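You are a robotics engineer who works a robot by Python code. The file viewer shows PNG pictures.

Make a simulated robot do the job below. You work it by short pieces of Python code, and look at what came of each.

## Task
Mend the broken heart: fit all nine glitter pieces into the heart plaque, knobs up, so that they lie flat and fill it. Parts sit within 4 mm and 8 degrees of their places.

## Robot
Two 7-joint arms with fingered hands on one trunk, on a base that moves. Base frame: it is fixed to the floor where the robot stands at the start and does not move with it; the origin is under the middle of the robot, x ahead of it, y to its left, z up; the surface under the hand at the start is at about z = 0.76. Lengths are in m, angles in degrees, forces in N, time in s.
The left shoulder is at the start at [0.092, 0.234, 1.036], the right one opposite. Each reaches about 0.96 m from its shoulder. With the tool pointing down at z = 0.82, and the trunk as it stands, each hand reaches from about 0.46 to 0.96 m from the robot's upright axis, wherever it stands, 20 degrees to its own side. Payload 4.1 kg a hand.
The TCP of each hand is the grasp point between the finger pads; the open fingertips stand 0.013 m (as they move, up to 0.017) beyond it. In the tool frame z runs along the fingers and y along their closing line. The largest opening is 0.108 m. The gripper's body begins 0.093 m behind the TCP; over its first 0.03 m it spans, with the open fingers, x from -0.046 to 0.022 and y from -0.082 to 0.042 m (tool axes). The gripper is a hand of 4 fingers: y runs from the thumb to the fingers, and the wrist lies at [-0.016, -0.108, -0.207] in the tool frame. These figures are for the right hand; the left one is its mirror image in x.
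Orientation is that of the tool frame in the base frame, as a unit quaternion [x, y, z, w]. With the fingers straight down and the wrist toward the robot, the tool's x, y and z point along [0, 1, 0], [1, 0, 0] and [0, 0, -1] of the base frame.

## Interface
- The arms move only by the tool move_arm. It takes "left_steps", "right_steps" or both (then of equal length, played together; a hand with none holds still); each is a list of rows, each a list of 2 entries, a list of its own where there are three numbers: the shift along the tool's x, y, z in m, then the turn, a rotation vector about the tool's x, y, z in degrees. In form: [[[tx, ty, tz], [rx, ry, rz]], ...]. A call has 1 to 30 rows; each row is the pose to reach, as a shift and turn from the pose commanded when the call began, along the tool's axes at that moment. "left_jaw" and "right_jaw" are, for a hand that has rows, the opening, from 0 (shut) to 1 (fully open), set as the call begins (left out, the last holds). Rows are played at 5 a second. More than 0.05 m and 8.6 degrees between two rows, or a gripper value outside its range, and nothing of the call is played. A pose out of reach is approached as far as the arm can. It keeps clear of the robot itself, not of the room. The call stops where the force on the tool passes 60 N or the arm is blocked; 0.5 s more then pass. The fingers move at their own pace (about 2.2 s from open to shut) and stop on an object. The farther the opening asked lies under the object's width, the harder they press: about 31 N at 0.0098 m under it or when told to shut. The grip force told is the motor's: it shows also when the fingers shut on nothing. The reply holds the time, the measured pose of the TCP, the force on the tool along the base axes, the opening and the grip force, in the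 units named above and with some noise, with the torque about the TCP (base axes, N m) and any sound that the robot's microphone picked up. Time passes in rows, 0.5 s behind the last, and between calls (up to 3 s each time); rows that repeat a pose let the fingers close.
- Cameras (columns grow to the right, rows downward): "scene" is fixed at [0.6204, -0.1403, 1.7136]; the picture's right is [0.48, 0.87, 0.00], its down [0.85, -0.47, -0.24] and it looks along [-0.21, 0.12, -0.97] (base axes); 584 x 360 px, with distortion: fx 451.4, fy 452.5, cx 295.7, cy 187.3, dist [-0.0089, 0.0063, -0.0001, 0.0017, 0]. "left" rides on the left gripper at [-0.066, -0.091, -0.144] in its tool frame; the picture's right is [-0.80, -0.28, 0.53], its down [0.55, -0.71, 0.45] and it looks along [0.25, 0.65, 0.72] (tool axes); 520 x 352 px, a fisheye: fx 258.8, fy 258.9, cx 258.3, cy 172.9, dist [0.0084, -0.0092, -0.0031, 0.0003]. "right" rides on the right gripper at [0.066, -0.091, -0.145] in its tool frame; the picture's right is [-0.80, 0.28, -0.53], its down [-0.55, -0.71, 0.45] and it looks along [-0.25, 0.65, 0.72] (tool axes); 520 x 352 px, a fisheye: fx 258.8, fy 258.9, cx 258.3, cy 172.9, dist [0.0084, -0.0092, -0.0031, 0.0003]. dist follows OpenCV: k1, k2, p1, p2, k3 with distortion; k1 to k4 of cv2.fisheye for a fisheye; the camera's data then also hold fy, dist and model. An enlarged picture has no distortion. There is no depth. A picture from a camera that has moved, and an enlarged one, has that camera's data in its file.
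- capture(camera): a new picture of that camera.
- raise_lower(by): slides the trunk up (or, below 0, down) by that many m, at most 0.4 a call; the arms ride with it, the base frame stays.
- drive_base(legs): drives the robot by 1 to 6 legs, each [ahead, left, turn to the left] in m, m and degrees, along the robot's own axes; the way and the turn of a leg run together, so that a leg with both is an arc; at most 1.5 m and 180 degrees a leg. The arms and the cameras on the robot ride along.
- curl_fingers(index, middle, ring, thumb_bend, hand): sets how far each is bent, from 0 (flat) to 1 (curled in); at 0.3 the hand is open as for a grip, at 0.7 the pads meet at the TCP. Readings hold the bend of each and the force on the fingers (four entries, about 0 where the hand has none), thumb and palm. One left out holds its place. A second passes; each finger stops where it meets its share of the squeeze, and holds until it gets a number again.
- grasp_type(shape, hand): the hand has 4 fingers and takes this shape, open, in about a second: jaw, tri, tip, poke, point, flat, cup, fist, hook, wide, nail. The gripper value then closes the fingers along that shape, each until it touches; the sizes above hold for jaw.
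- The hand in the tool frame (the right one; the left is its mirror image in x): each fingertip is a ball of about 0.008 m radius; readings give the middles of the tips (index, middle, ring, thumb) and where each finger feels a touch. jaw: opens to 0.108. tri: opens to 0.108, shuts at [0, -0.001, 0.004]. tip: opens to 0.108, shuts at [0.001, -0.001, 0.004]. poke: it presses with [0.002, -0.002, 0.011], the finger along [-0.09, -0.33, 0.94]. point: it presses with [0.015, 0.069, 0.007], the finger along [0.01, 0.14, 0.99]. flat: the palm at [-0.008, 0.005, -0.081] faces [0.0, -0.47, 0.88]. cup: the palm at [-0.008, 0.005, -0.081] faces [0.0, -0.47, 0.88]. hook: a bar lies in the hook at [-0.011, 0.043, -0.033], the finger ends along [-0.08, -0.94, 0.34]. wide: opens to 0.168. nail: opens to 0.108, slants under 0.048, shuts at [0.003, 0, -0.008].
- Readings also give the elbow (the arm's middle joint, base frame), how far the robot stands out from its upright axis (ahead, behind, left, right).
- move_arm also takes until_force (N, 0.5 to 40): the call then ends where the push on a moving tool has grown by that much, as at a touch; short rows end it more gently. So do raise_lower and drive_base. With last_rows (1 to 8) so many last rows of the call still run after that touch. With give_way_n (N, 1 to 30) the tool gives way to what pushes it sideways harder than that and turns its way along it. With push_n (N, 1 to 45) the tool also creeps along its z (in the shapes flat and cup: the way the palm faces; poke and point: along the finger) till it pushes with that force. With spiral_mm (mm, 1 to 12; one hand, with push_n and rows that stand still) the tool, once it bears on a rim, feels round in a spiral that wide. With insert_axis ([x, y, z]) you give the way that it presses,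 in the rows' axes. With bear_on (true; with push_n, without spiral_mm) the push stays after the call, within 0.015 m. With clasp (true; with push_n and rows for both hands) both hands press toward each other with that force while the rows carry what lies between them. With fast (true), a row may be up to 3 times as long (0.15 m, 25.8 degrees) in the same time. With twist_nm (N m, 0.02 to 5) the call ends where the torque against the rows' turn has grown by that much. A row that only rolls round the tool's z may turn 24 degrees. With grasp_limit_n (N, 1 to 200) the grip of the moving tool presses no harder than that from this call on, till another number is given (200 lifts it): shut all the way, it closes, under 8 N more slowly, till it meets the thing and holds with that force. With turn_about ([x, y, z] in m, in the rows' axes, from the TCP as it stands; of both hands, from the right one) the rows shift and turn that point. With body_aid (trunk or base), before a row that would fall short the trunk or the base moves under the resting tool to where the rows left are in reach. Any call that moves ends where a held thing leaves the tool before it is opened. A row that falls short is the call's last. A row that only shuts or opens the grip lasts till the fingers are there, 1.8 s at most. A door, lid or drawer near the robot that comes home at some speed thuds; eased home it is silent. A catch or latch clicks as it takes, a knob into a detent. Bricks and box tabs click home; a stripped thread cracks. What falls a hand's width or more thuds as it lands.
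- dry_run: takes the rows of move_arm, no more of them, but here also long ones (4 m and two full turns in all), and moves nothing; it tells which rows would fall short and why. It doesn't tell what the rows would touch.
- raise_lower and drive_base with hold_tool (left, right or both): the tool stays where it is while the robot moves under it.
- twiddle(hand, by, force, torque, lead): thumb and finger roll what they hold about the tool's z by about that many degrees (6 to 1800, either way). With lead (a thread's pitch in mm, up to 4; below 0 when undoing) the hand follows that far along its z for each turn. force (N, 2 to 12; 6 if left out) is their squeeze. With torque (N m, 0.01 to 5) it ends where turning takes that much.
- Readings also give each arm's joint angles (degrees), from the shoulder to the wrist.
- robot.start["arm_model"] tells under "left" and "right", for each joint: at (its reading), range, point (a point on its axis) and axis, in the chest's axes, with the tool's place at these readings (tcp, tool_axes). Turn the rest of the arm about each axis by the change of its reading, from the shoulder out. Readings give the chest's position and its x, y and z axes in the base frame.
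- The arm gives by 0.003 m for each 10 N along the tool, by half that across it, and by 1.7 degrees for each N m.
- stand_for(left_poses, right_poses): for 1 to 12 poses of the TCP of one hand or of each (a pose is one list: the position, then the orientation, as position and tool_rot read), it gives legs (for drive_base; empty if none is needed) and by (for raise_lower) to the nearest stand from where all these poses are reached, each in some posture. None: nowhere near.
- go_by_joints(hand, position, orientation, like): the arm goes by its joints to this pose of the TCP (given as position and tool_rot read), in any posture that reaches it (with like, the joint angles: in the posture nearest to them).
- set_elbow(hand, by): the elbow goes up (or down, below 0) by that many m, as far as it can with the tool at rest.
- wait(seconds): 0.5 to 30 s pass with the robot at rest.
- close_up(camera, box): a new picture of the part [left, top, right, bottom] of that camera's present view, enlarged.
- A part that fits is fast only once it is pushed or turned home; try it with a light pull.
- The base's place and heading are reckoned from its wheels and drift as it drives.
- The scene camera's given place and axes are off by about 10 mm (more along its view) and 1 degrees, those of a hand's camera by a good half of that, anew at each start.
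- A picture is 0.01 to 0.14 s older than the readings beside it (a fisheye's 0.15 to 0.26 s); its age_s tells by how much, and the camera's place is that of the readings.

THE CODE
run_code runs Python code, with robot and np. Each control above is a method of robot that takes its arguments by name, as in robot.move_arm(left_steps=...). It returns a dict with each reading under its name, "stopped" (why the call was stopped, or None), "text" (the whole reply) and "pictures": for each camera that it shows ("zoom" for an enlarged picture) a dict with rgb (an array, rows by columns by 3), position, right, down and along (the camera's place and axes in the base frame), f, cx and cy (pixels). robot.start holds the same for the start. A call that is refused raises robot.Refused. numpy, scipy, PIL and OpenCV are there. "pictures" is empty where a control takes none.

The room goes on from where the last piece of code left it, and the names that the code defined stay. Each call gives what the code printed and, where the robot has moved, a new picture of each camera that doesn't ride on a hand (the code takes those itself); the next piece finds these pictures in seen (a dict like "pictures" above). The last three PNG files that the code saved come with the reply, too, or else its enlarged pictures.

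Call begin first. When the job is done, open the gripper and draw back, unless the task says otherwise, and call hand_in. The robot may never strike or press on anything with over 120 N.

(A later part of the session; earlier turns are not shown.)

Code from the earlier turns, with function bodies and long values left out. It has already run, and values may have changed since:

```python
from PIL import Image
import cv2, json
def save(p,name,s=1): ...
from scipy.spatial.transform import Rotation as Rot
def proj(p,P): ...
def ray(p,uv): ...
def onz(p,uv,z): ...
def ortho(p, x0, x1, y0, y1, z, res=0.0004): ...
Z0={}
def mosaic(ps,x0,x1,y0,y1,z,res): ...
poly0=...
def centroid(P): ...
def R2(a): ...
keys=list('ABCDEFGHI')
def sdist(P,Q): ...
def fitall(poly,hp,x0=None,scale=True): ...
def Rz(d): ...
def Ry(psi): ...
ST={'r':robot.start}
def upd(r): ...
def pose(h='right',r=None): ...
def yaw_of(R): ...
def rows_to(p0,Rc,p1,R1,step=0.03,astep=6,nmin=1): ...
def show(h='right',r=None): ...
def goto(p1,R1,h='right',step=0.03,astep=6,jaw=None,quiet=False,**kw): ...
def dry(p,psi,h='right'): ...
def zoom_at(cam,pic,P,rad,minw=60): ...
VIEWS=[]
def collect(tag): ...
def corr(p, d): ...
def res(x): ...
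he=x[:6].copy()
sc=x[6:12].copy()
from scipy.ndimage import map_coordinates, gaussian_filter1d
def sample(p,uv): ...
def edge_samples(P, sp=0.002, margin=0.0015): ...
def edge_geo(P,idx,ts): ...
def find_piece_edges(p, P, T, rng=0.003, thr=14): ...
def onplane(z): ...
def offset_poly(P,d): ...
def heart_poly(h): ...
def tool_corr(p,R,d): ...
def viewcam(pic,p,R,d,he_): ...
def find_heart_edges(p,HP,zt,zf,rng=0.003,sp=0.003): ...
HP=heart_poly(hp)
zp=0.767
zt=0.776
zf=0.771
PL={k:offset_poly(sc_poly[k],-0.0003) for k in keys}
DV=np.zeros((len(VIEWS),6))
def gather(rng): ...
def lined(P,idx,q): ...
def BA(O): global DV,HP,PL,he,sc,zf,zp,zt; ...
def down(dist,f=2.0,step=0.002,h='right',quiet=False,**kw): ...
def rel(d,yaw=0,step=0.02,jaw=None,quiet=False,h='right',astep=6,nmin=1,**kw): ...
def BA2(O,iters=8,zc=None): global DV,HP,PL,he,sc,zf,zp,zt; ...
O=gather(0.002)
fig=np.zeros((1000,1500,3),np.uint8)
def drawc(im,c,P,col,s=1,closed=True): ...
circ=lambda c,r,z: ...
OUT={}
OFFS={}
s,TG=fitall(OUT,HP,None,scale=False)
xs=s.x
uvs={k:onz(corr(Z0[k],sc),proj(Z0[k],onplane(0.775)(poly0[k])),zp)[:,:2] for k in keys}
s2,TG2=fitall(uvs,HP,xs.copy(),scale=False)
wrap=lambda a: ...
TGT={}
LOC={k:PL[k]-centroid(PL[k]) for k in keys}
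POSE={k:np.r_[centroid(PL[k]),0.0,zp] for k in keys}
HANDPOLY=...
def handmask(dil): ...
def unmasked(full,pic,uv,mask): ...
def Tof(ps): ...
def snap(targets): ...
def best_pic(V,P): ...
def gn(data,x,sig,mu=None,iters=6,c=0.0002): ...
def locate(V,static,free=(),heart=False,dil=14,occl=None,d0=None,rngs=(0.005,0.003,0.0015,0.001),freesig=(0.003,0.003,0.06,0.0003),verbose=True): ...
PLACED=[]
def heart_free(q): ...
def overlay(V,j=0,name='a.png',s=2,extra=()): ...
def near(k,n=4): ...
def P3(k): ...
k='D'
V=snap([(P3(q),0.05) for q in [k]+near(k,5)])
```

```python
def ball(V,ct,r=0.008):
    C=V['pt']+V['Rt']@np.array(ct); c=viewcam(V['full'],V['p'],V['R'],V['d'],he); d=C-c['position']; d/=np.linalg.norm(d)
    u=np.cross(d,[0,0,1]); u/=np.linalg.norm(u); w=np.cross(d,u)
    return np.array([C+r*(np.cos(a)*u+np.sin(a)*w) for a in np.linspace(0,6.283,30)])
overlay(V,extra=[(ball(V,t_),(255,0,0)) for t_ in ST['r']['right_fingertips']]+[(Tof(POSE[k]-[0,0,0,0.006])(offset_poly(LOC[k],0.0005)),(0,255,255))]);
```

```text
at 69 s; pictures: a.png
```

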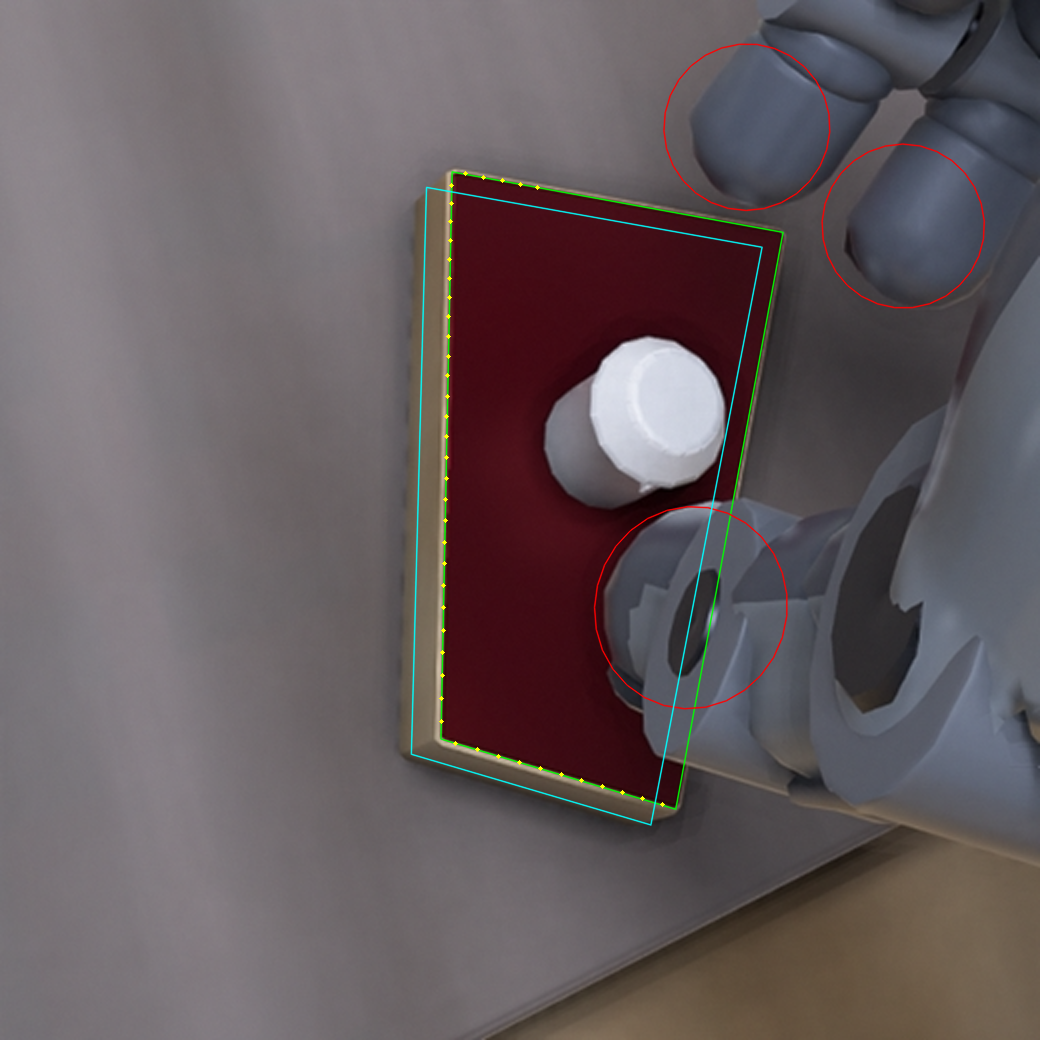

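```python
TH=0.008
KOFF=np.array([-0.0007,0.001,0])
def move_true(V,pt,Rt=None,step=0.004,**kw):
    # relative move computed from the visually located tool pose
    rows=rows_to(V['pt'],V['Rt'],pt,V['Rt'] if Rt is None else Rt,step,4)
    r=upd(robot.move_arm(right_steps=rows,**kw)); show(); return r
def hold(n=3,**kw):
    r=upd(robot.move_arm(right_steps=[[[0,0,0],[0,0,0]]]*n,**kw)); return r
def fingers(): r=ST['r']; print('  tips',r['right_fingertips'],'ff',r['right_finger forces'],'touch',r.get('right_touch'),'open',r['right_opening'],'gf',r['right_gripper_force'])
Rw=Ry(yaw_of(V['Rt']))
move_true(V,np.r_[POSE[k][:2],zp+0.0145]-Rw@KOFF,Rw,until_force=4); fingers()
V=snap([(P3(q),0.05) for q in [k]+near(k,5)]); locate(V,[k]+near(k,5)); overlay(V)
print(V['Rt'].T@(P3(k)-V['pt']))
```

```text
right p [ 0.4989 -0.2093  0.7961] yaw 25.1 tilt [0.1 0.1] F [0.3, -0.1, 0.3] open 0.027 gf 0.0 stop None
  tips [[0.0097, 0.0221, 0.0047], [-0.009, 0.022, 0.004], [-0.0271, -0.007, -0.06], [-0.0015, -0.0229, 0.0032]] ff [0.1, 0.0, 0.0, 0.0, 0.1, 0.0] touch None open 0.027 gf 0.0
 d [-0.06  0.8   1.81 -0.12 -0.01  0.07] sd [0.15 0.13 0.36 0.17 0.1  0.06] [('D', 9, 9), ('E', 83, 55), ('A', 86, 73), ('B', 87, 73), ('H', 41, 41)]
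[-9.57103180e-05  1.74856559e-04  1.54987715e-02]
at 70 s; pictures: scene, a.png
```

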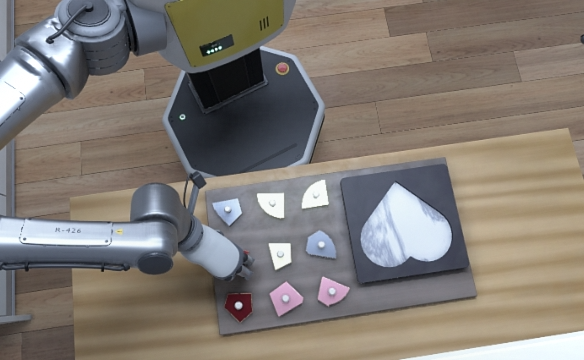

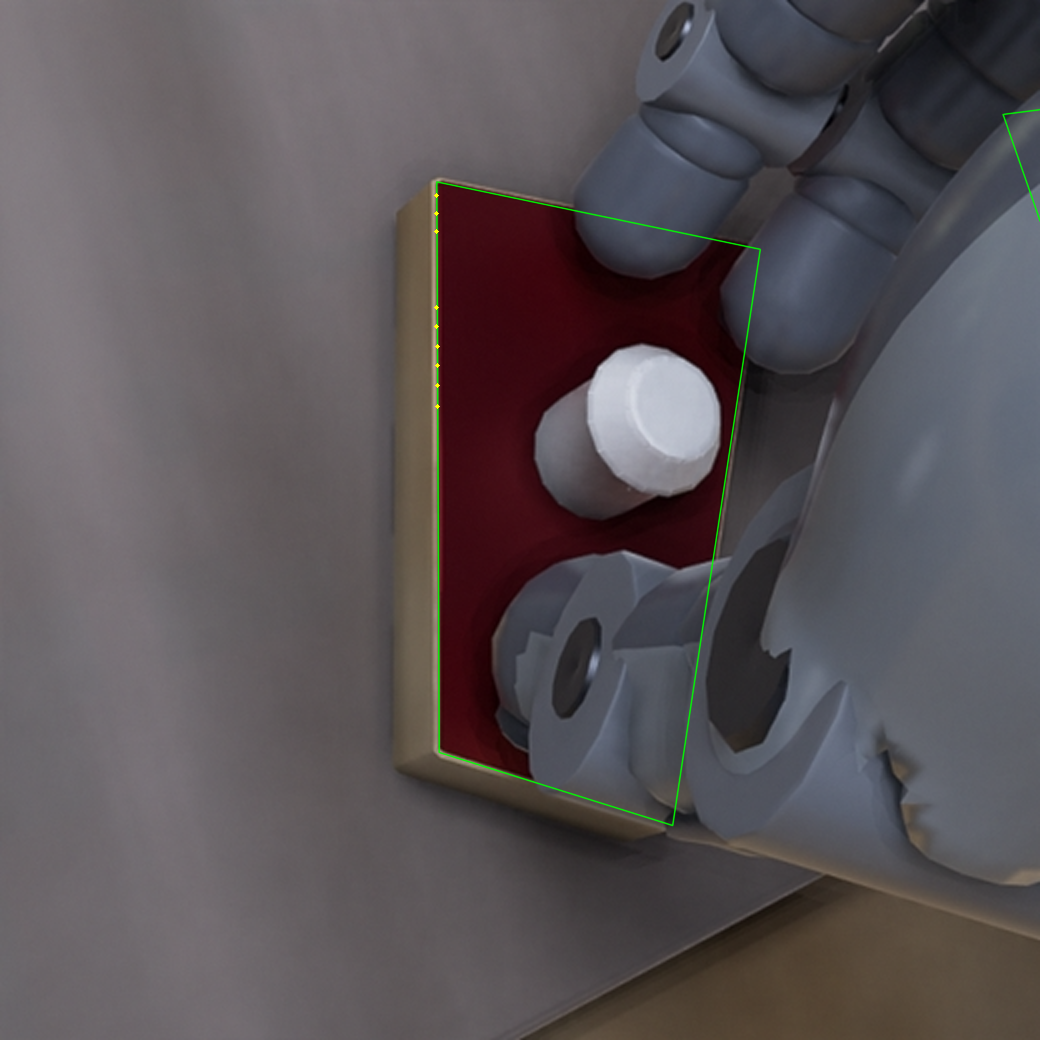

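```python
rel([0,0,-0.0015],until_force=4)
r=hold(10,right_jaw=0.0,grasp_limit_n=10); show(); fingers()
V=snap([(P3(q),0.05) for q in [k]+near(k,5)]); locate(V,near(k,5),free=[k],dil=3); overlay(V); save(V['full'],'r.png',2)
print(V['Rt'].T@(np.r_[V['new'][k][:2],V['new'][k][3]]-V['pt']))
```

```text
right p [ 0.5    -0.2092  0.7943] yaw 25.1 tilt [0.1 0.1] F [-0.2, 0.2, -0.1] open 0.027 gf 0.0 stop None
right p [ 0.4984 -0.2086  0.7945] yaw 25.1 tilt [0.1 0.1] F [-0.3, -1.0, -0.1] open 0.0046 gf 9.7 stop None
  tips [[0.0101, 0.01, 0.004], [-0.0098, 0.0078, 0.0043], [-0.0264, -0.0033, -0.071], [0.0008, -0.0105, 0.0024]] ff [8.4, 6.0, 0.1, 0.1, 11.5, 0.1] touch [[0.0054, 0.0065, 0.0038], [-0.005, 0.0049, 0.0053], None, [0.0022, -0.007, 0.0036]] open 0.0046 gf 9.7
 d [-0.64  1.04 -0.34 -0.04  0.01  0.1 ] sd [0.15 0.13 0.39 0.17 0.11 0.06] [('E', 82, 53), ('A', 86, 83), ('B', 87, 72), ('H', 49, 46), ('D', 42, 42)]
  moved D [ 1.63  1.21 -1.83  0.01] off -0.0
[-0.00103629  0.00273698  0.01174205]
at 74 s; pictures: scene, a.png, r.png
```

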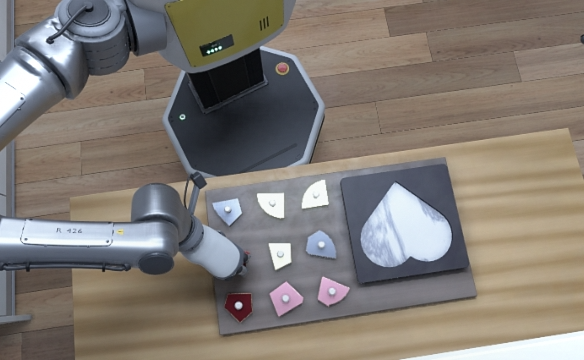

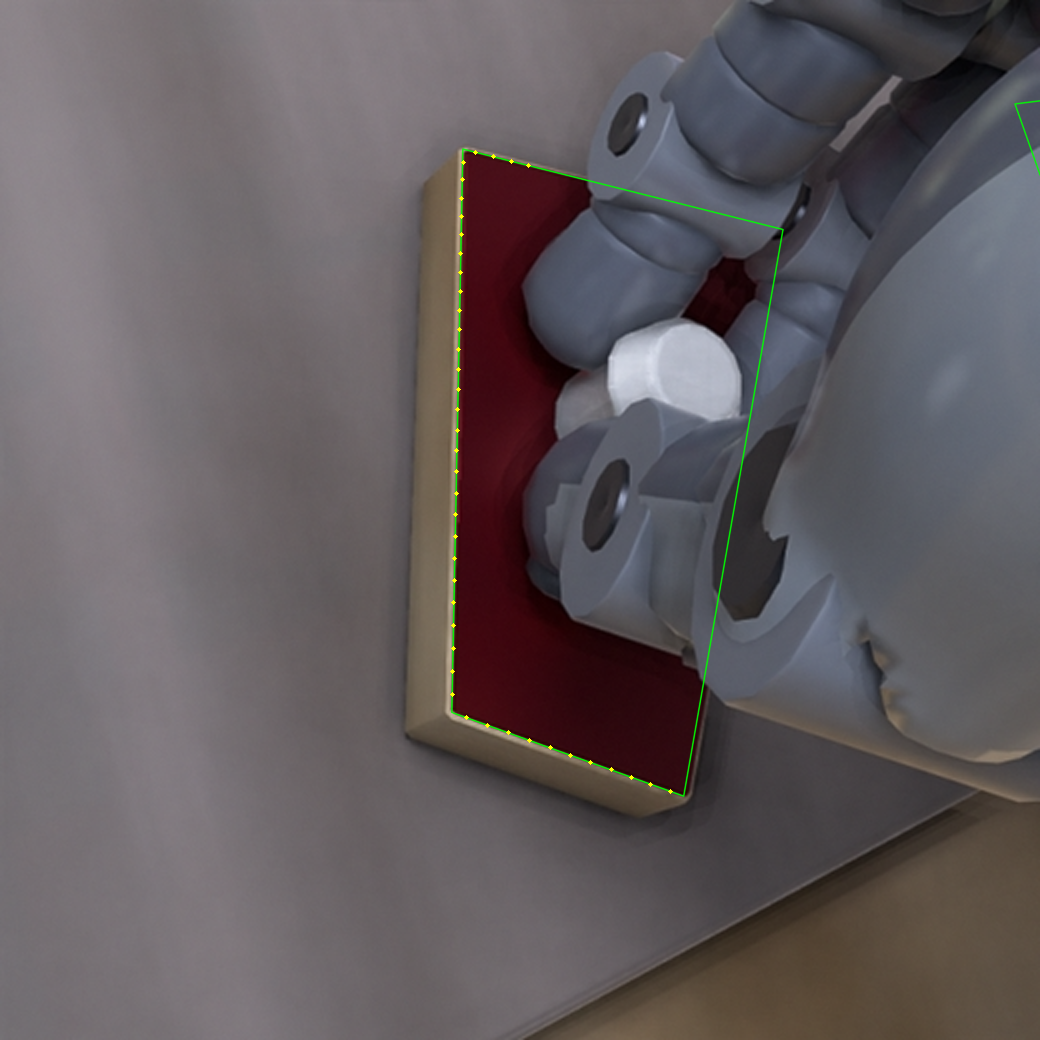

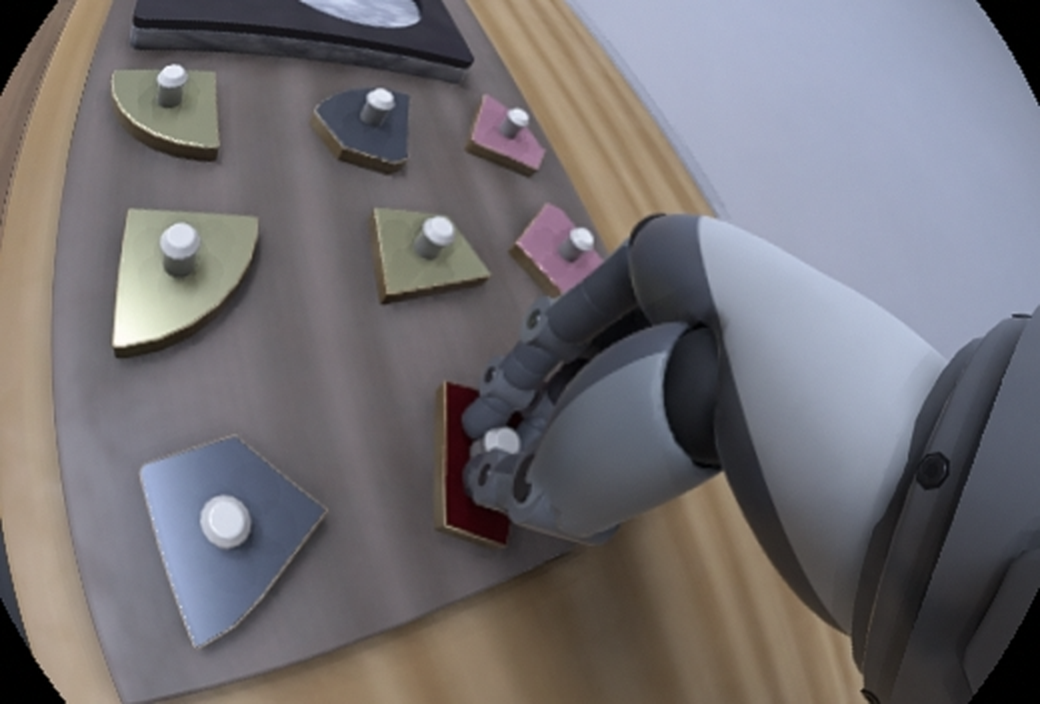

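```python
HELD={}
def set_held(V,k):
    ps=V['new'][k]; HELD.clear()
    HELD.update(k=k,t=V['Rt'].T@(np.r_[ps[:2],ps[3]]-V['pt']),R=V['Rt'].T@Rz(np.degrees(ps[2])),off=V['off'][k])
    HELD['t0']=HELD['t'].copy(); HELD['R0']=HELD['R'].copy()
def held_world(p,R): return p+R@HELD['t'],R@HELD['R']
def fit_held(V,j=0,rngs=(0.003,0.0015,0.001),verbose=True,zsig=0.0007):
    k=HELD['k']; pic=V['z'][j][1]; c=corr(pic,he); p,R=V['p'],V['R']; mask=handmask(3)
    x=np.r_[HELD['t']-HELD['t0'],Rot.from_matrix(HELD['R']@HELD['R0'].T).as_rotvec(),0]
    def W_(x): return p+R@(HELD['t0']+x[:3]),R@Rot.from_rotvec(x[3:6]).as_matrix()@HELD['R0']
    for rng in rngs:
        t,M=W_(x); e=find_piece_edges(c,LOC[k],lambda q:t+q@M[:,:2].T,rng); e=e[unmasked(V['full'],pic,e[:,1:3],mask)]
        d=ray(c,e[:,1:3]); idx=e[:,0].astype(int)
        def data(x):
            t,M=W_(x); o=(c['position']-t)@M; dd=d@M; q=o-dd*(o[2]/dd[:,2:3])
            return lined(LOC[k],idx,q[:,:2])-HELD['off']-x[6]
        x,r,sd=gn(data,x,np.r_[.003,.003,zsig,.03,.03,.1,.0001],c=max(0.0002,rng/6))
    HELD['t']=HELD['t0']+x[:3]; HELD['R']=Rot.from_rotvec(x[3:6]).as_matrix()@HELD['R0']; V['he']=e
    if verbose: print(' held',(x*np.r_[[1000]*3,[57.3]*3,1000]).round(2),'sd',(sd*np.r_[[1000]*3,[57.3]*3,1000]).round(2),len(r),int((abs(r)<0.0003).sum()))
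def held_lines(V,dz=0,off=0):
    t,M=held_world(V.get('pt',V['p']),V.get('Rt',V['R'])); P=offset_poly(LOC[HELD['k']],off); return t+P@M[:,:2].T+dz*M[:,2]
def held_target(): 
    t,M=held_world(*pose()); return (t,0.05)
set_held(V,k)
rel([0,0,0.035],step=0.007); fingers()
V=snap([held_target()]); fit_held(V); overlay(V,extra=[(held_lines(V),(0,255,0)),(held_lines(V,-TH,0.0005),(0,255,255))]);
```

```text
right p [ 0.4985 -0.2083  0.8305] yaw 25.1 tilt [0.1 0.1] F [0.5, 0.1, 1.0] open 0.0016 gf 9.5 stop None
  tips [[0.0108, 0.009, 0.0047], [-0.0098, 0.0078, 0.0043], [-0.0264, -0.0033, -0.071], [0.0008, -0.0105, 0.0024]] ff [7.8, 3.5, 0.1, 0.0, 11.2, 0.0] touch [[0.007, 0.0088, 0.0039], [-0.0049, 0.0064, 0.0029], None, [0.0023, -0.0057, 0.0039]] open 0.0016 gf 9.5
 held [ 0.59 -0.46  0.09  0.34 -0.32 -0.54 -0.01] sd [0.27 0.35 0.65 1.09 1.28 0.53 0.1 ] 42 42
at 76 s; pictures: scene, a.png
```

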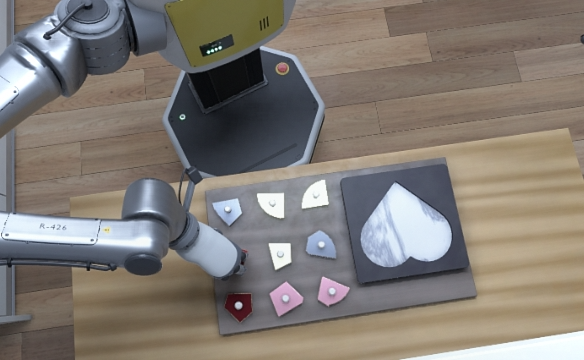

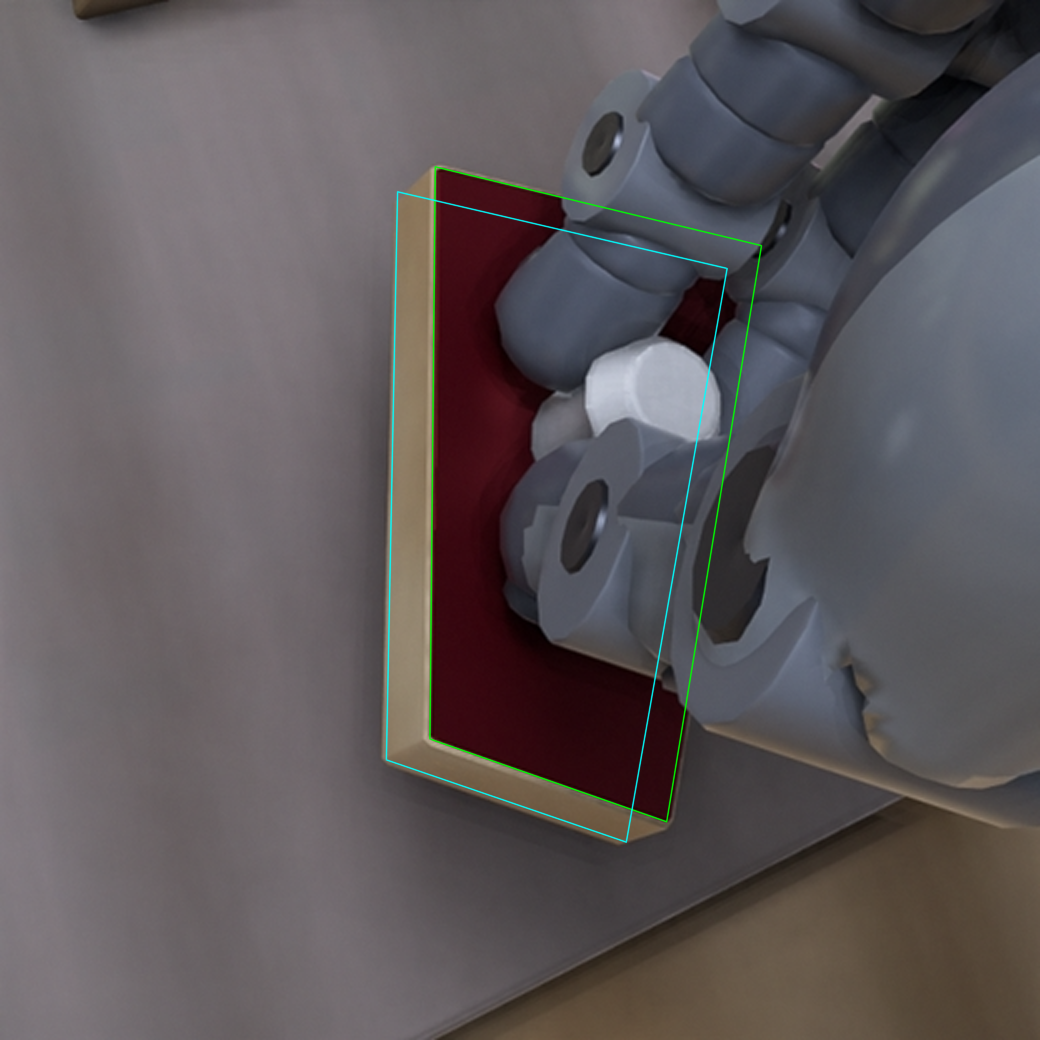

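```python
def tool_for(x,y,th,ztop,tilt=0.0):
    Rfull=Rz(np.degrees(th))@HELD['R'].T; Rflat=Ry(yaw_of(Rfull))
    R=Rot.from_rotvec(tilt*Rot.from_matrix(Rfull@Rflat.T).as_rotvec()).as_matrix()@Rflat
    return np.array([x,y,ztop])-R@HELD['t'],R
def occl_fn(V):
    def f(c,uv,k):
        out=np.zeros(len(uv),bool); sh=[]
        if HELD:
            V0={'p':V['p'],'R':V['R']}
            pts=np.vstack([held_lines(V0,0,0.003),held_lines(V0,-TH,0.003)])
            pic0=[pc for _,pc in V['z'] if pc['rgb'] is c['rgb']][0]
            sh.append(proj(corr(pic0,he),pts))
        for q in PLACED:
            sh.append(proj(c,np.vstack([circ(POSE[q],0.009,POSE[q][3]),circ(POSE[q],0.01,POSE[q][3]+0.016)])))
        for s_ in sh:
            hull=cv2.convexHull(s_.astype(np.float32))
            out|=np.array([cv2.pointPolygonTest(hull,(float(a),float(b)),False)>=0 for a,b in uv],bool)
        return out
    return f
HT=[(np.r_[HP[i],zt],0.05) for i in (0,3,9,15,21,27)]+[(np.r_[(HP[0]+HP[1])/2,zt],0.05),(np.r_[(HP[0]+HP[29])/2,zt],0.05)]
def look(name='a.png',verbose=True):
    k=HELD['k']
    V=snap([held_target()]+[(P3(q),0.048) for q in PLACED]+HT); fit_held(V,verbose=verbose)
    locate(V,PLACED,heart=True,dil=4,occl=occl_fn(V),verbose=False)
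    t,M=held_world(V['pt'],V['Rt']); th=np.arctan2(M[1,0]-M[0,1],M[0,0]+M[1,1])
    V['piece']=np.r_[t[:2],th,t[2]]
    err=np.r_[(t[:2]-TGT[k][:2])*1000,wrap(np.degrees(th-TGT[k][2]))]
    print(' d',(V['d']*np.r_[[1000]*3,[57.3]*3]).round(2),'n',sum(len(o[2]) for o in V['O']),'| err mm,deg',err.round(2),'above floor %.1f'%((t[2]-TH-zf)*1000),'tilt',np.degrees(M[:2,2]).round(1))
    ex=[(held_lines(V),(0,255,0)),(onplane(zt)(HP),(255,0,255)),(Tof(np.r_[TGT[k],zf+TH])(LOC[k]),(255,0,0))]
    V['im']=overlay(V,0,name,extra=ex); return V
p1,R1=tool_for(*TGT[k],zf+TH+0.03); print(p1,yaw_of(R1))
goto([0.52,-0.18,0.86],Ry(20),quiet=True)
pm=np.r_[p1[:2],0.86]; print(robot.dry_run(right_steps=rows_to(*pose(),pm,R1,0.02,4))['text'][:200])
goto(pm,R1,step=0.02,astep=4); goto(p1,R1,step=0.01); fingers()
V=look(); save(V['full'],'r.png',2)
```

```text
[0.54835888 0.14482421 0.83654899] -73.72056847675408
every row is in reach
right fingertips at the last pose, as now bent (base frame): [[0.56, 0.141, 0.856], [0.541, 0.136, 0.857], [0.521, 0.143, 0.932], [0.546, 0.156, 0.858]]
right p [0.5478 0.1472 0.861 ] yaw -73.4 tilt [0.2 0. ] F [-0.7, -0.3, -0.6] open 0.0037 gf 10.3 stop None
right p [0.5499 0.1447 0.8367] yaw -73.8 tilt [0.1 0.1] F [0.1, 0.0, -1.0] open 0.0039 gf 9.9 stop None
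  tips [[0.0085, 0.0084, 0.0041], [-0.0098, 0.0069, 0.0038], [-0.0264, -0.0033, -0.071], [0.0008, -0.0105, 0.0024]] ff [10.0, 6.0, 0.0, 0.0, 11.8, 0.0] touch [[0.0064, 0.0068, 0.0038], [-0.0046, 0.005, 0.0051], None, [0.0015, -0.0079, 0.0045]] open 0.0039 gf 9.9
 held [ 0.15 -0.07  0.01  0.3   0.04  0.12 -0.  ] sd [0.27 0.35 0.65 1.1  1.3  0.53 0.1 ] 42 40
 d [ 1.71 -0.2   0.32 -0.    0.03  0.11] n 109 | err mm,deg [ 2.95 -0.79 -0.62] above floor 30.5 tilt [ 0.  -0.5]
at 83 s; pictures: scene, a.png, r.png
```

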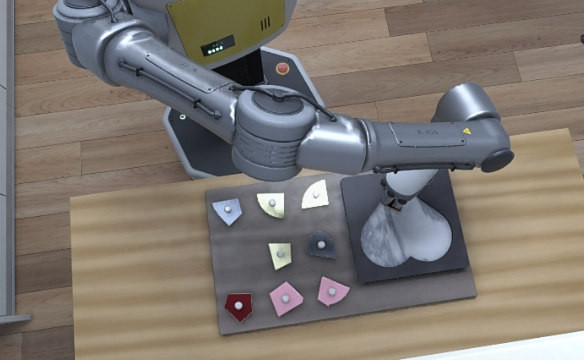

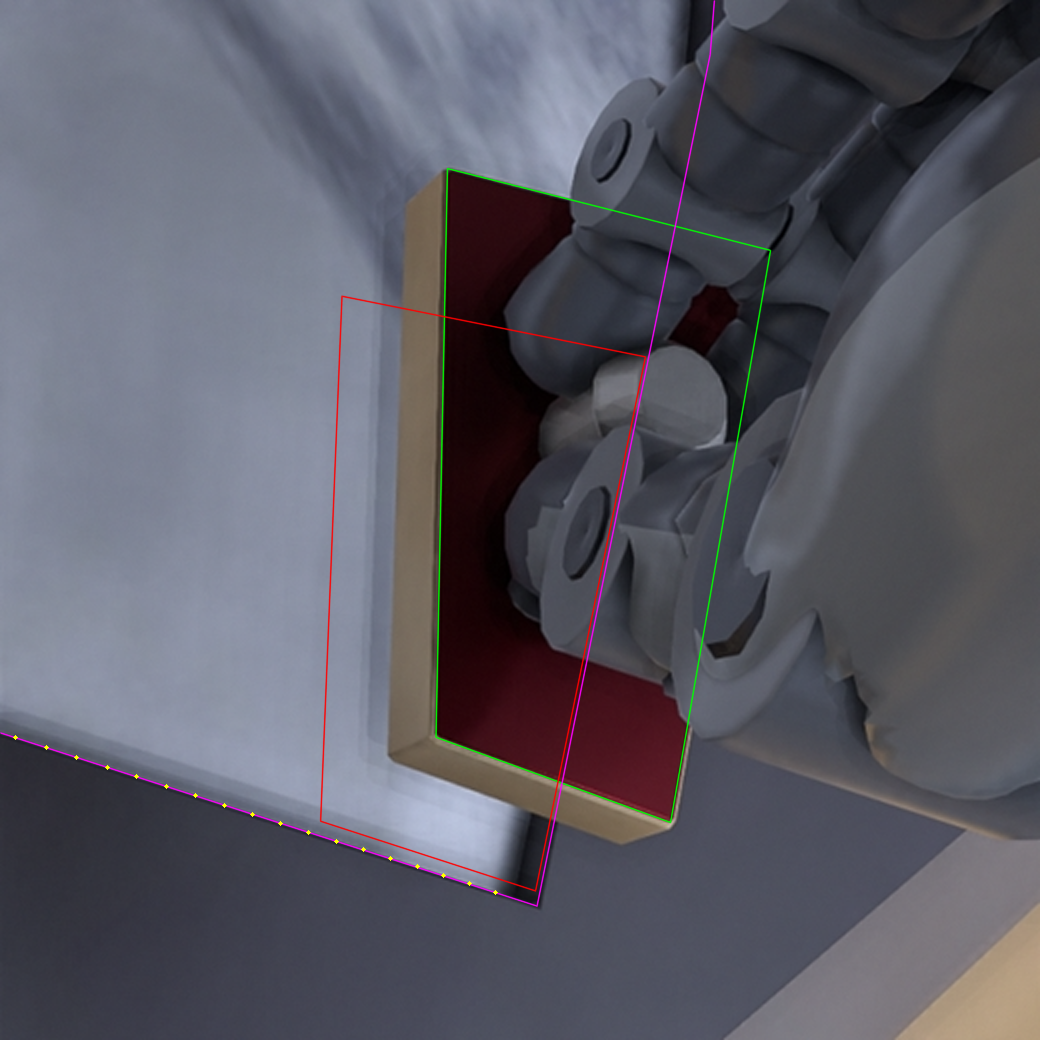

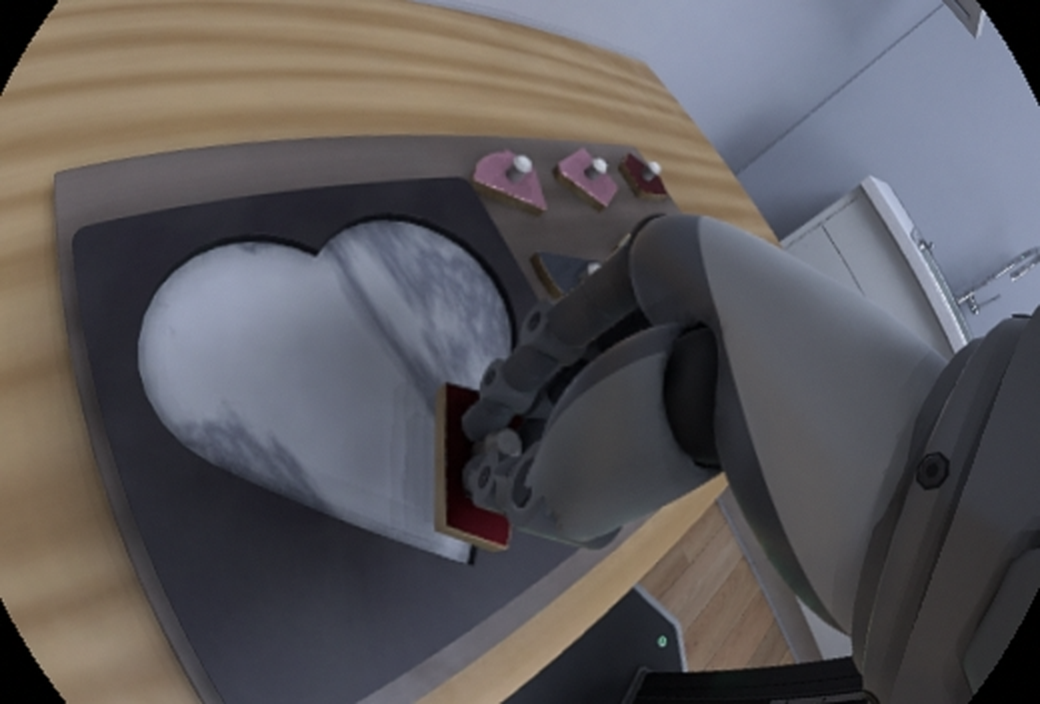

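```python
def servo(V,off=(0,0),h=0.01,dth=0,gain=1,f=4,step=0.003):
    k=HELD['k']; ps=V['piece']
    dpos=np.r_[TGT[k][:2]+np.array(off)-ps[:2],zf+TH+h-ps[3]]*gain; dy=wrap(np.degrees(TGT[k][2]-ps[2])+dth)*gain
    c=np.r_[ps[:2],ps[3]]; Rn=Rz(dy)@V['Rt']; pn=c+dpos+Rz(dy)@(V['pt']-c)
    return move_true(V,pn,Rn,step=step,until_force=f)
servo(V,(0.003,-0.001),0.011); V=look(None)
servo(V,(0.003,-0.001),0.002,step=0.002); fingers(); V=look()
```

```text
right p [0.5503 0.1439 0.8164] yaw -73.2 tilt [0.1 0. ] F [-0.7, -0.5, -0.2] open 0.0042 gf 9.8 stop None
 held [ 0.2  -2.35  0.2   0.65 -0.61  0.39 -0.01] sd [0.28 0.35 0.65 1.1  1.29 0.53 0.1 ] 42 38
 d [ 1.63 -1.34  1.15 -0.07 -0.01  0.11] n 103 | err mm,deg [ 2.7  -0.58 -0.3 ] above floor 10.9 tilt [ 0.7 -0.5]
right p [0.5503 0.1432 0.8073] yaw -73.2 tilt [0.2 0. ] F [-0.4, 0.1, 1.1] open 0.0038 gf 9.8 stop None
  tips [[0.0085, 0.0084, 0.0041], [-0.0098, 0.0069, 0.0038], [-0.0264, -0.0033, -0.071], [0.0012, -0.0116, 0.0032]] ff [10.8, 5.6, 0.0, 0.0, 12.1, 0.0] touch [[0.0056, 0.008, 0.0054], [-0.0054, 0.0052, 0.0047], None, [0.0021, -0.0084, 0.0036]] open 0.0038 gf 9.8
 held [-0.55  0.45 -0.21 -0.4   0.82 -0.17  0.02] sd [0.28 0.34 0.65 1.11 1.31 0.54 0.1 ] 42 40
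 d [ 1.53  0.73 -0.39  0.05  0.05  0.35] n 58 | err mm,deg [ 2.72 -2.07  0.5 ] above floor 0.6 tilt [-1. -0.]
at 87 s; pictures: scene, a.png
```

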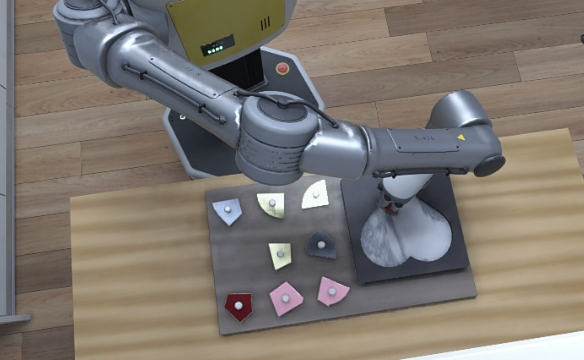

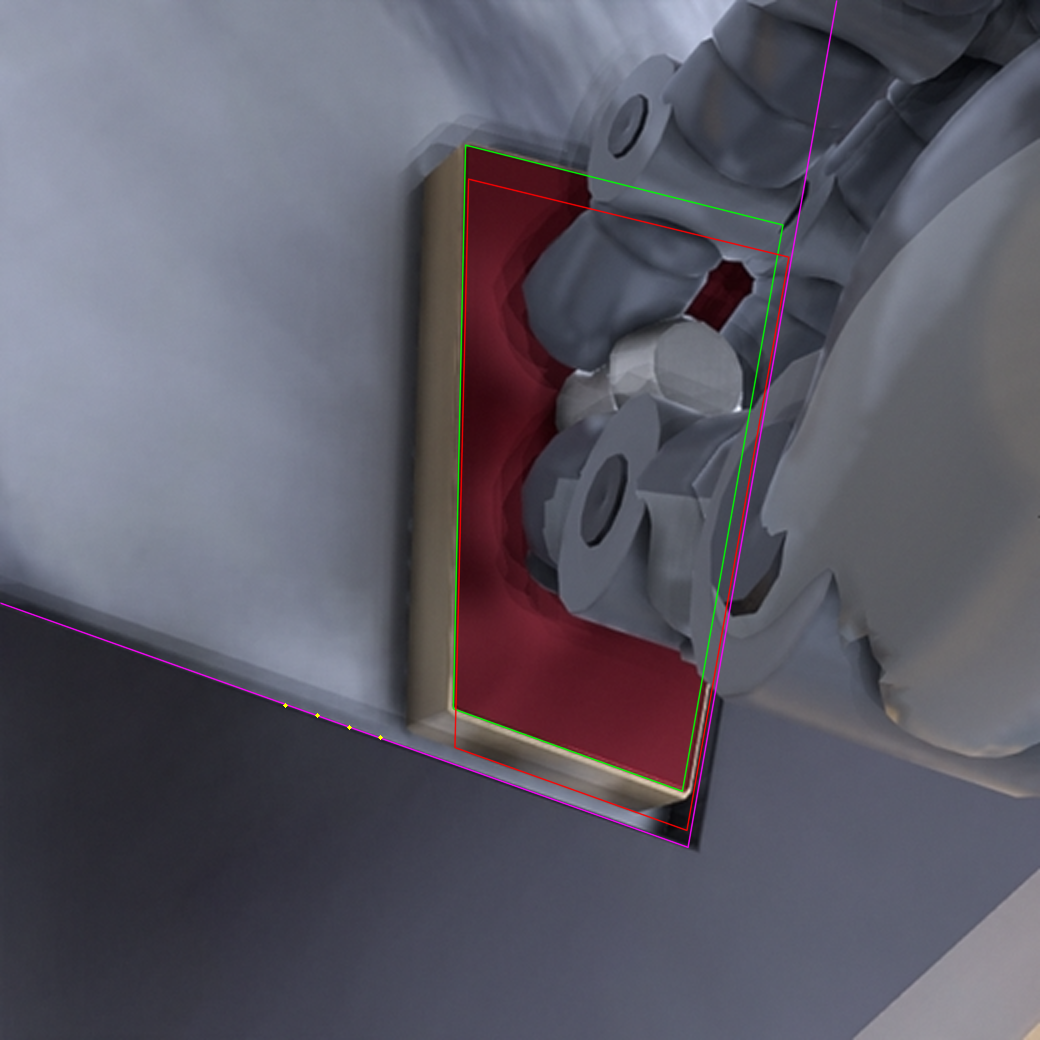

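```python
def camM(c): return np.c_[c['right'],c['down'],c['along']]
for v in VIEWS+[V]:
    zs=list(v['z'].values()) if isinstance(v['z'],dict) else [z for _,z in v['z']]
    print((v['R'].T@(v['full']['position']-v['p'])).round(4),Rot.from_matrix(v['R'].T@camM(v['full'])).as_rotvec(degrees=True).round(2),[round(float(np.linalg.norm(z['position']-v['full']['position']))*1000,2) for z in zs])
```

```text
[ 0.0664 -0.0912 -0.1444] [-34.28  48.21 141.35] [0.0, 0.0, 0.0, 0.0, 0.0]
[ 0.066  -0.0921 -0.1437] [-34.34  48.25 141.26] [0.0, 0.0, 0.0, 0.0, 0.0, 0.0, 0.0]
[ 0.066  -0.0923 -0.1436] [-34.4   48.15 141.31] [0.0, 0.0, 0.0, 0.0]
[ 0.0667 -0.0911 -0.1442] [-34.39  48.16 141.38] [0.0, 0.0, 0.0, 0.0]
[ 0.0653 -0.092  -0.1436] [-34.26  48.29 141.41] [0.0, 0.0, 0.0, 0.0]
[ 0.066  -0.0914 -0.1438] [-34.17  48.05 141.5 ] [0.0, 0.0, 0.0, 0.0, 0.0, 0.0]
[ 0.0655 -0.0917 -0.1436] [-34.4   48.22 141.4 ] [0.0, 0.0, 0.0]
[ 0.0642 -0.0925 -0.1433] [-34.23  48.08 141.28] [0.0, 0.0, 0.0, 0.0]
[ 0.0644 -0.091  -0.1448] [-34.14  48.12 141.38] [0.0, 0.0, 0.0]
[ 0.065  -0.0909 -0.1452] [-34.3   48.09 141.41] [0.0, 0.0, 0.0, 0.0, 0.0, 0.0, 0.0, 0.0, 0.0]
at 87 s; pictures: none, as the robot has not moved
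```

```python
MT=np.array([0.066,-0.0912,-0.1445]); MR=Rot.from_matrix([v['R'].T@camM(v['full']) for v in VIEWS]).mean().as_matrix()
def snap(targets):
    robot.wait(seconds=0.5)
    full=robot.capture(camera='right')['pictures']['right']; c=corr(full,he); zs=[]
    U,_,Vt=np.linalg.svd(camM(full)); R=U@Vt@MR.T; p=full['position']-R@MT
    for P,rad in targets:
        uv=proj(c,np.array(P))
        if 25<uv[0]<400 and 15<uv[1]<340 and np.hypot(uv[0]-258,uv[1]-173)<235:
            z=dict(zoom_at('right',c,P,rad))
            for a in ('position','right','down','along'): z[a]=full[a]
            zs.append((np.array(P),z))
    return dict(p=p,R=R,full=full,z=zs)
V=look(None); V=look(None)
servo(V,(0.0005,-0.0002),0.001,step=0.001); fingers(); V=look()
```

```text
held [ 0.53 -0.14 -0.15 -0.38  0.67 -0.18  0.02] sd [0.28 0.34 0.65 1.11 1.31 0.54 0.1 ] 42 39
 d [ 1.76  0.41 -0.88  0.05  0.08  0.19] n 65 | err mm,deg [ 3.03 -2.03  0.3 ] above floor 0.7 tilt [-0.8  0. ]
 held [ 0.6  -0.2  -0.14 -0.31  0.64 -0.17  0.02] sd [0.28 0.34 0.65 1.11 1.31 0.54 0.1 ] 42 41
 d [ 1.7   0.25 -0.52  0.04  0.06  0.25] n 64 | err mm,deg [ 2.91 -2.    0.35] above floor 0.9 tilt [-0.8 -0. ]
right p [0.5485 0.1453 0.8076] yaw -73.2 tilt [0.1 0. ] F [-1.1, 0.0, 0.1] open 0.0038 gf 10.1 stop None
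  tips [[0.0083, 0.0079, 0.0031], [-0.0098, 0.0069, 0.0038], [-0.0264, -0.0033, -0.071], [0.0001, -0.0098, 0.0031]] ff [9.1, 5.9, 0.0, 0.1, 12.6, 0.0] touch [[0.0063, 0.0076, 0.0038], [-0.0057, 0.0047, 0.0057], None, [0.0018, -0.0086, 0.0045]] open 0.0038 gf 10.1
 held [ 0.58  0.09 -0.13 -0.19  0.57 -0.2   0.01] sd [0.28 0.35 0.65 1.11 1.3  0.54 0.1 ] 42 39
 d [ 3.25 -0.75  0.58  0.04 -0.02  0.05] n 54 | err mm,deg [-0.03  0.23  0.18] above floor 1.2 tilt [-0.7 -0.2]
at 89 s; pictures: scene, a.png
```

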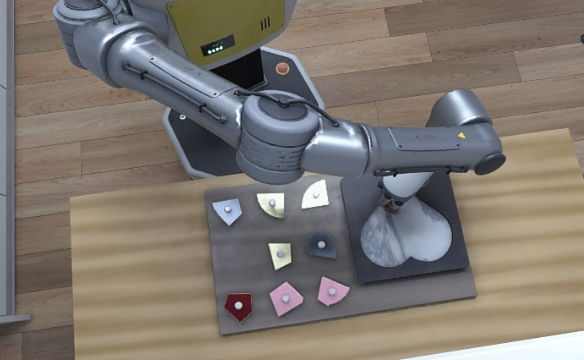

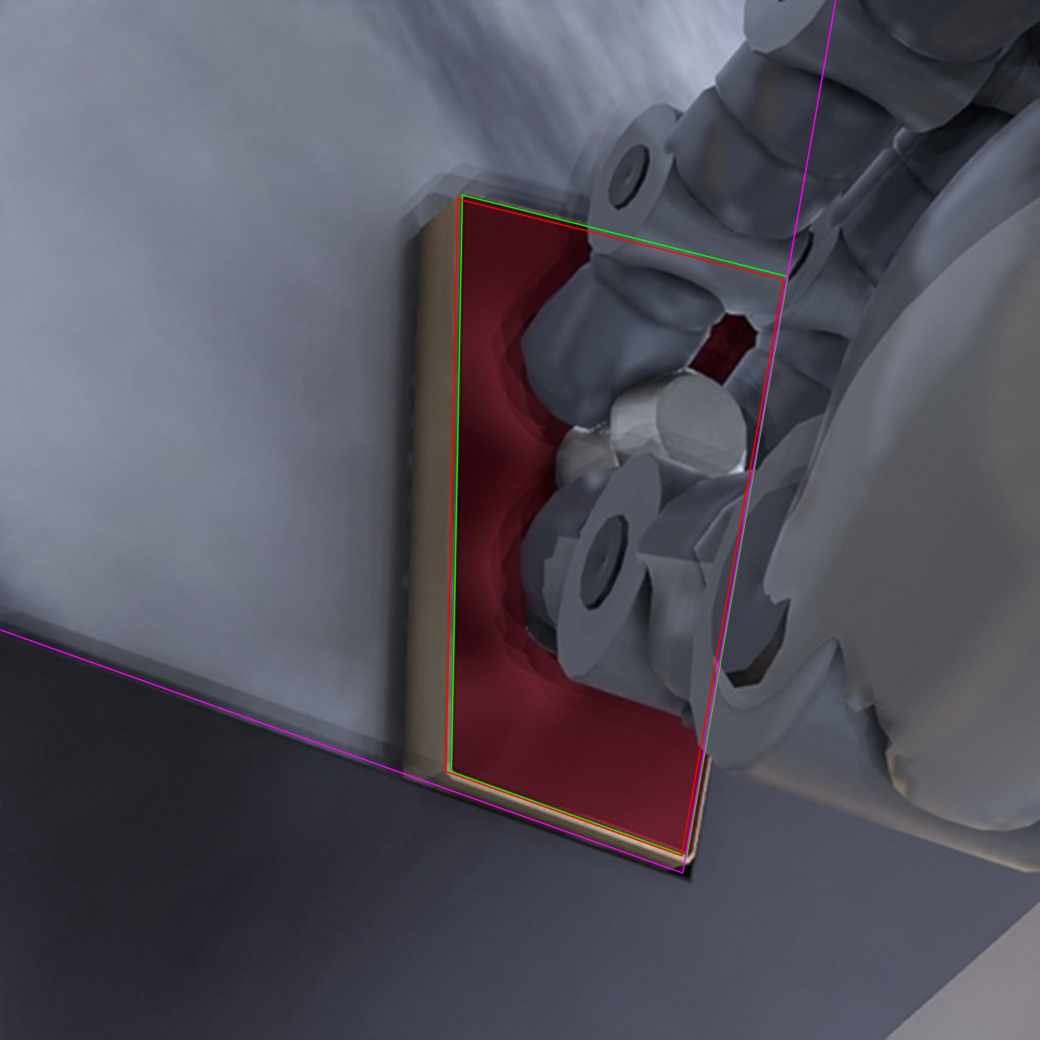

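```python
def find_heart_edges(p,HP,zt,zf,rng=0.003,sp=0.003):
    P=HP[::-1]; idx,ts=edge_samples(P,sp,0.002); q,n=edge_geo(P,idx,ts); tg=np.c_[n[:,1],-n[:,0]]
    facing=((p['position'][:2]-q)*n).sum(1)<0
    ss=np.arange(-rng-0.0006,rng+0.0006,0.00005); out=[]
    z=np.where(facing,zf,zt); pr=0
    for o in (-0.0005,0,0.0005):
        Q=(q+o*tg)[:,None]+ss[None,:,None]*n[:,None]
        pr=pr+sample(p,proj(p,np.concatenate([Q,np.broadcast_to(z[:,None,None],Q.shape[:2]+(1,))],-1))).mean(-1)/3
    for j in range(len(idx)):
        a=pr[j]
        if np.isnan(a).any(): continue
        a=gaussian_filter1d(a,1.5); g=a[:-8]-a[8:]; m=g.argmax()
        if g[m]<12 or m<4 or m>len(g)-5 or a[min(m+16,len(a)-1)]>110 or a[max(0,m-4)]<1.3*a[min(m+12,len(a)-1)]: continue
        s_=ss[m+4]; ei=(len(P)-2-idx[j])%len(P)
        out.append((ei,*proj(p,np.r_[q[j]+s_*n[j],z[j]]),s_,facing[j]))
    return np.array(out).reshape(-1,5)
V=look(None)
def release(jaw=0.22,up=0.03):
    hold(6,right_jaw=jaw); fingers(); rel([0,0,up],step=0.006)
def check(k,name='a.png'):
    V=snap([(P3(k),0.05)]+[(P3(q),0.048) for q in PLACED if q!=k]+HT)
    locate(V,[],free=PLACED,heart=True,dil=10,occl=occl_fn(V),rngs=(0.003,0.0015,0.001),freesig=(0.002,0.002,0.04,0.0002),verbose=False)
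    for q,ps in V['new'].items():
        n=sum(len(o[2]) for o in V['O'] if o[0]==q)
        print(' ',q,'n',n,'err',np.r_[(ps[:2]-TGT[q][:2])*1000,wrap(np.degrees(ps[2]-TGT[q][2]))].round(2),'dz %.2f off %.2f'%((ps[3]-zf-TH)*1000,V['off'][q]*1000))
    print('  heart n',sum(len(o[2]) for o in V['O'] if o[0]=='heart'),(V['d']*np.r_[[1000]*3,[57.3]*3]).round(2))
    V['im']=overlay(V,0,name,extra=[(onplane(zt)(HP),(255,0,255))]); return V
down(0.003,2.5,0.0006); V=look(None)
POSE[k]=np.r_[V['piece'][:3],zf+TH]; release(); HELD.clear(); PLACED.append(k)
V=check(k)
```

```text
held [ 0.63  0.07 -0.13 -0.26  0.59 -0.22  0.02] sd [0.28 0.35 0.65 1.11 1.3  0.54 0.1 ] 42 40
 d [ 3.66 -1.07  0.23  0.   -0.01  0.14] n 197 | err mm,deg [ 0.42 -0.01  0.29] above floor 0.8 tilt [-0.7 -0.1]
right p [0.5484 0.1452 0.8075] yaw -73.2 tilt [0.1 0. ] F [-0.2, 0.5, 0.1] open 0.0039 gf 10.4 stop stopped in row 3 (right hand): the force on the tool changed by as much as was asked; the commanded pose now lies on the row's line, as far along as the tool got
 held [ 1.05  0.25 -0.21 -0.45  0.82 -2.02  0.02] sd [0.28 0.34 0.64 1.14 1.32 0.56 0.1 ] 42 40
 d [ 3.57 -1.04  0.21  0.03 -0.02  0.17] n 201 | err mm,deg [ 0.59 -0.2   2.09] above floor 0.8 tilt [-1.  0.]
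  tips [[0.0105, 0.0192, 0.0038], [-0.0097, 0.0194, 0.0039], [-0.0268, -0.0081, -0.0604], [-0.001, -0.0196, 0.0034]] ff [0.7, 0.1, 0.0, 0.1, 0.1, 0.0] touch [[0.0072, 0.0204, 0.0127], None, None, None] open 0.0245 gf 0.1
right p [0.5474 0.1466 0.8388] yaw -73.2 tilt [0.2 0. ] F [0.5, 0.3, 0.1] open 0.0246 gf 0.1 stop None
  D n 47 err [ 0.16 -0.36  2.21] dz 0.02 off 0.22
  heart n 196 [ 2.25  0.55  0.24  0.06 -0.01  0.22]
at 96 s; pictures: scene, a.png
```

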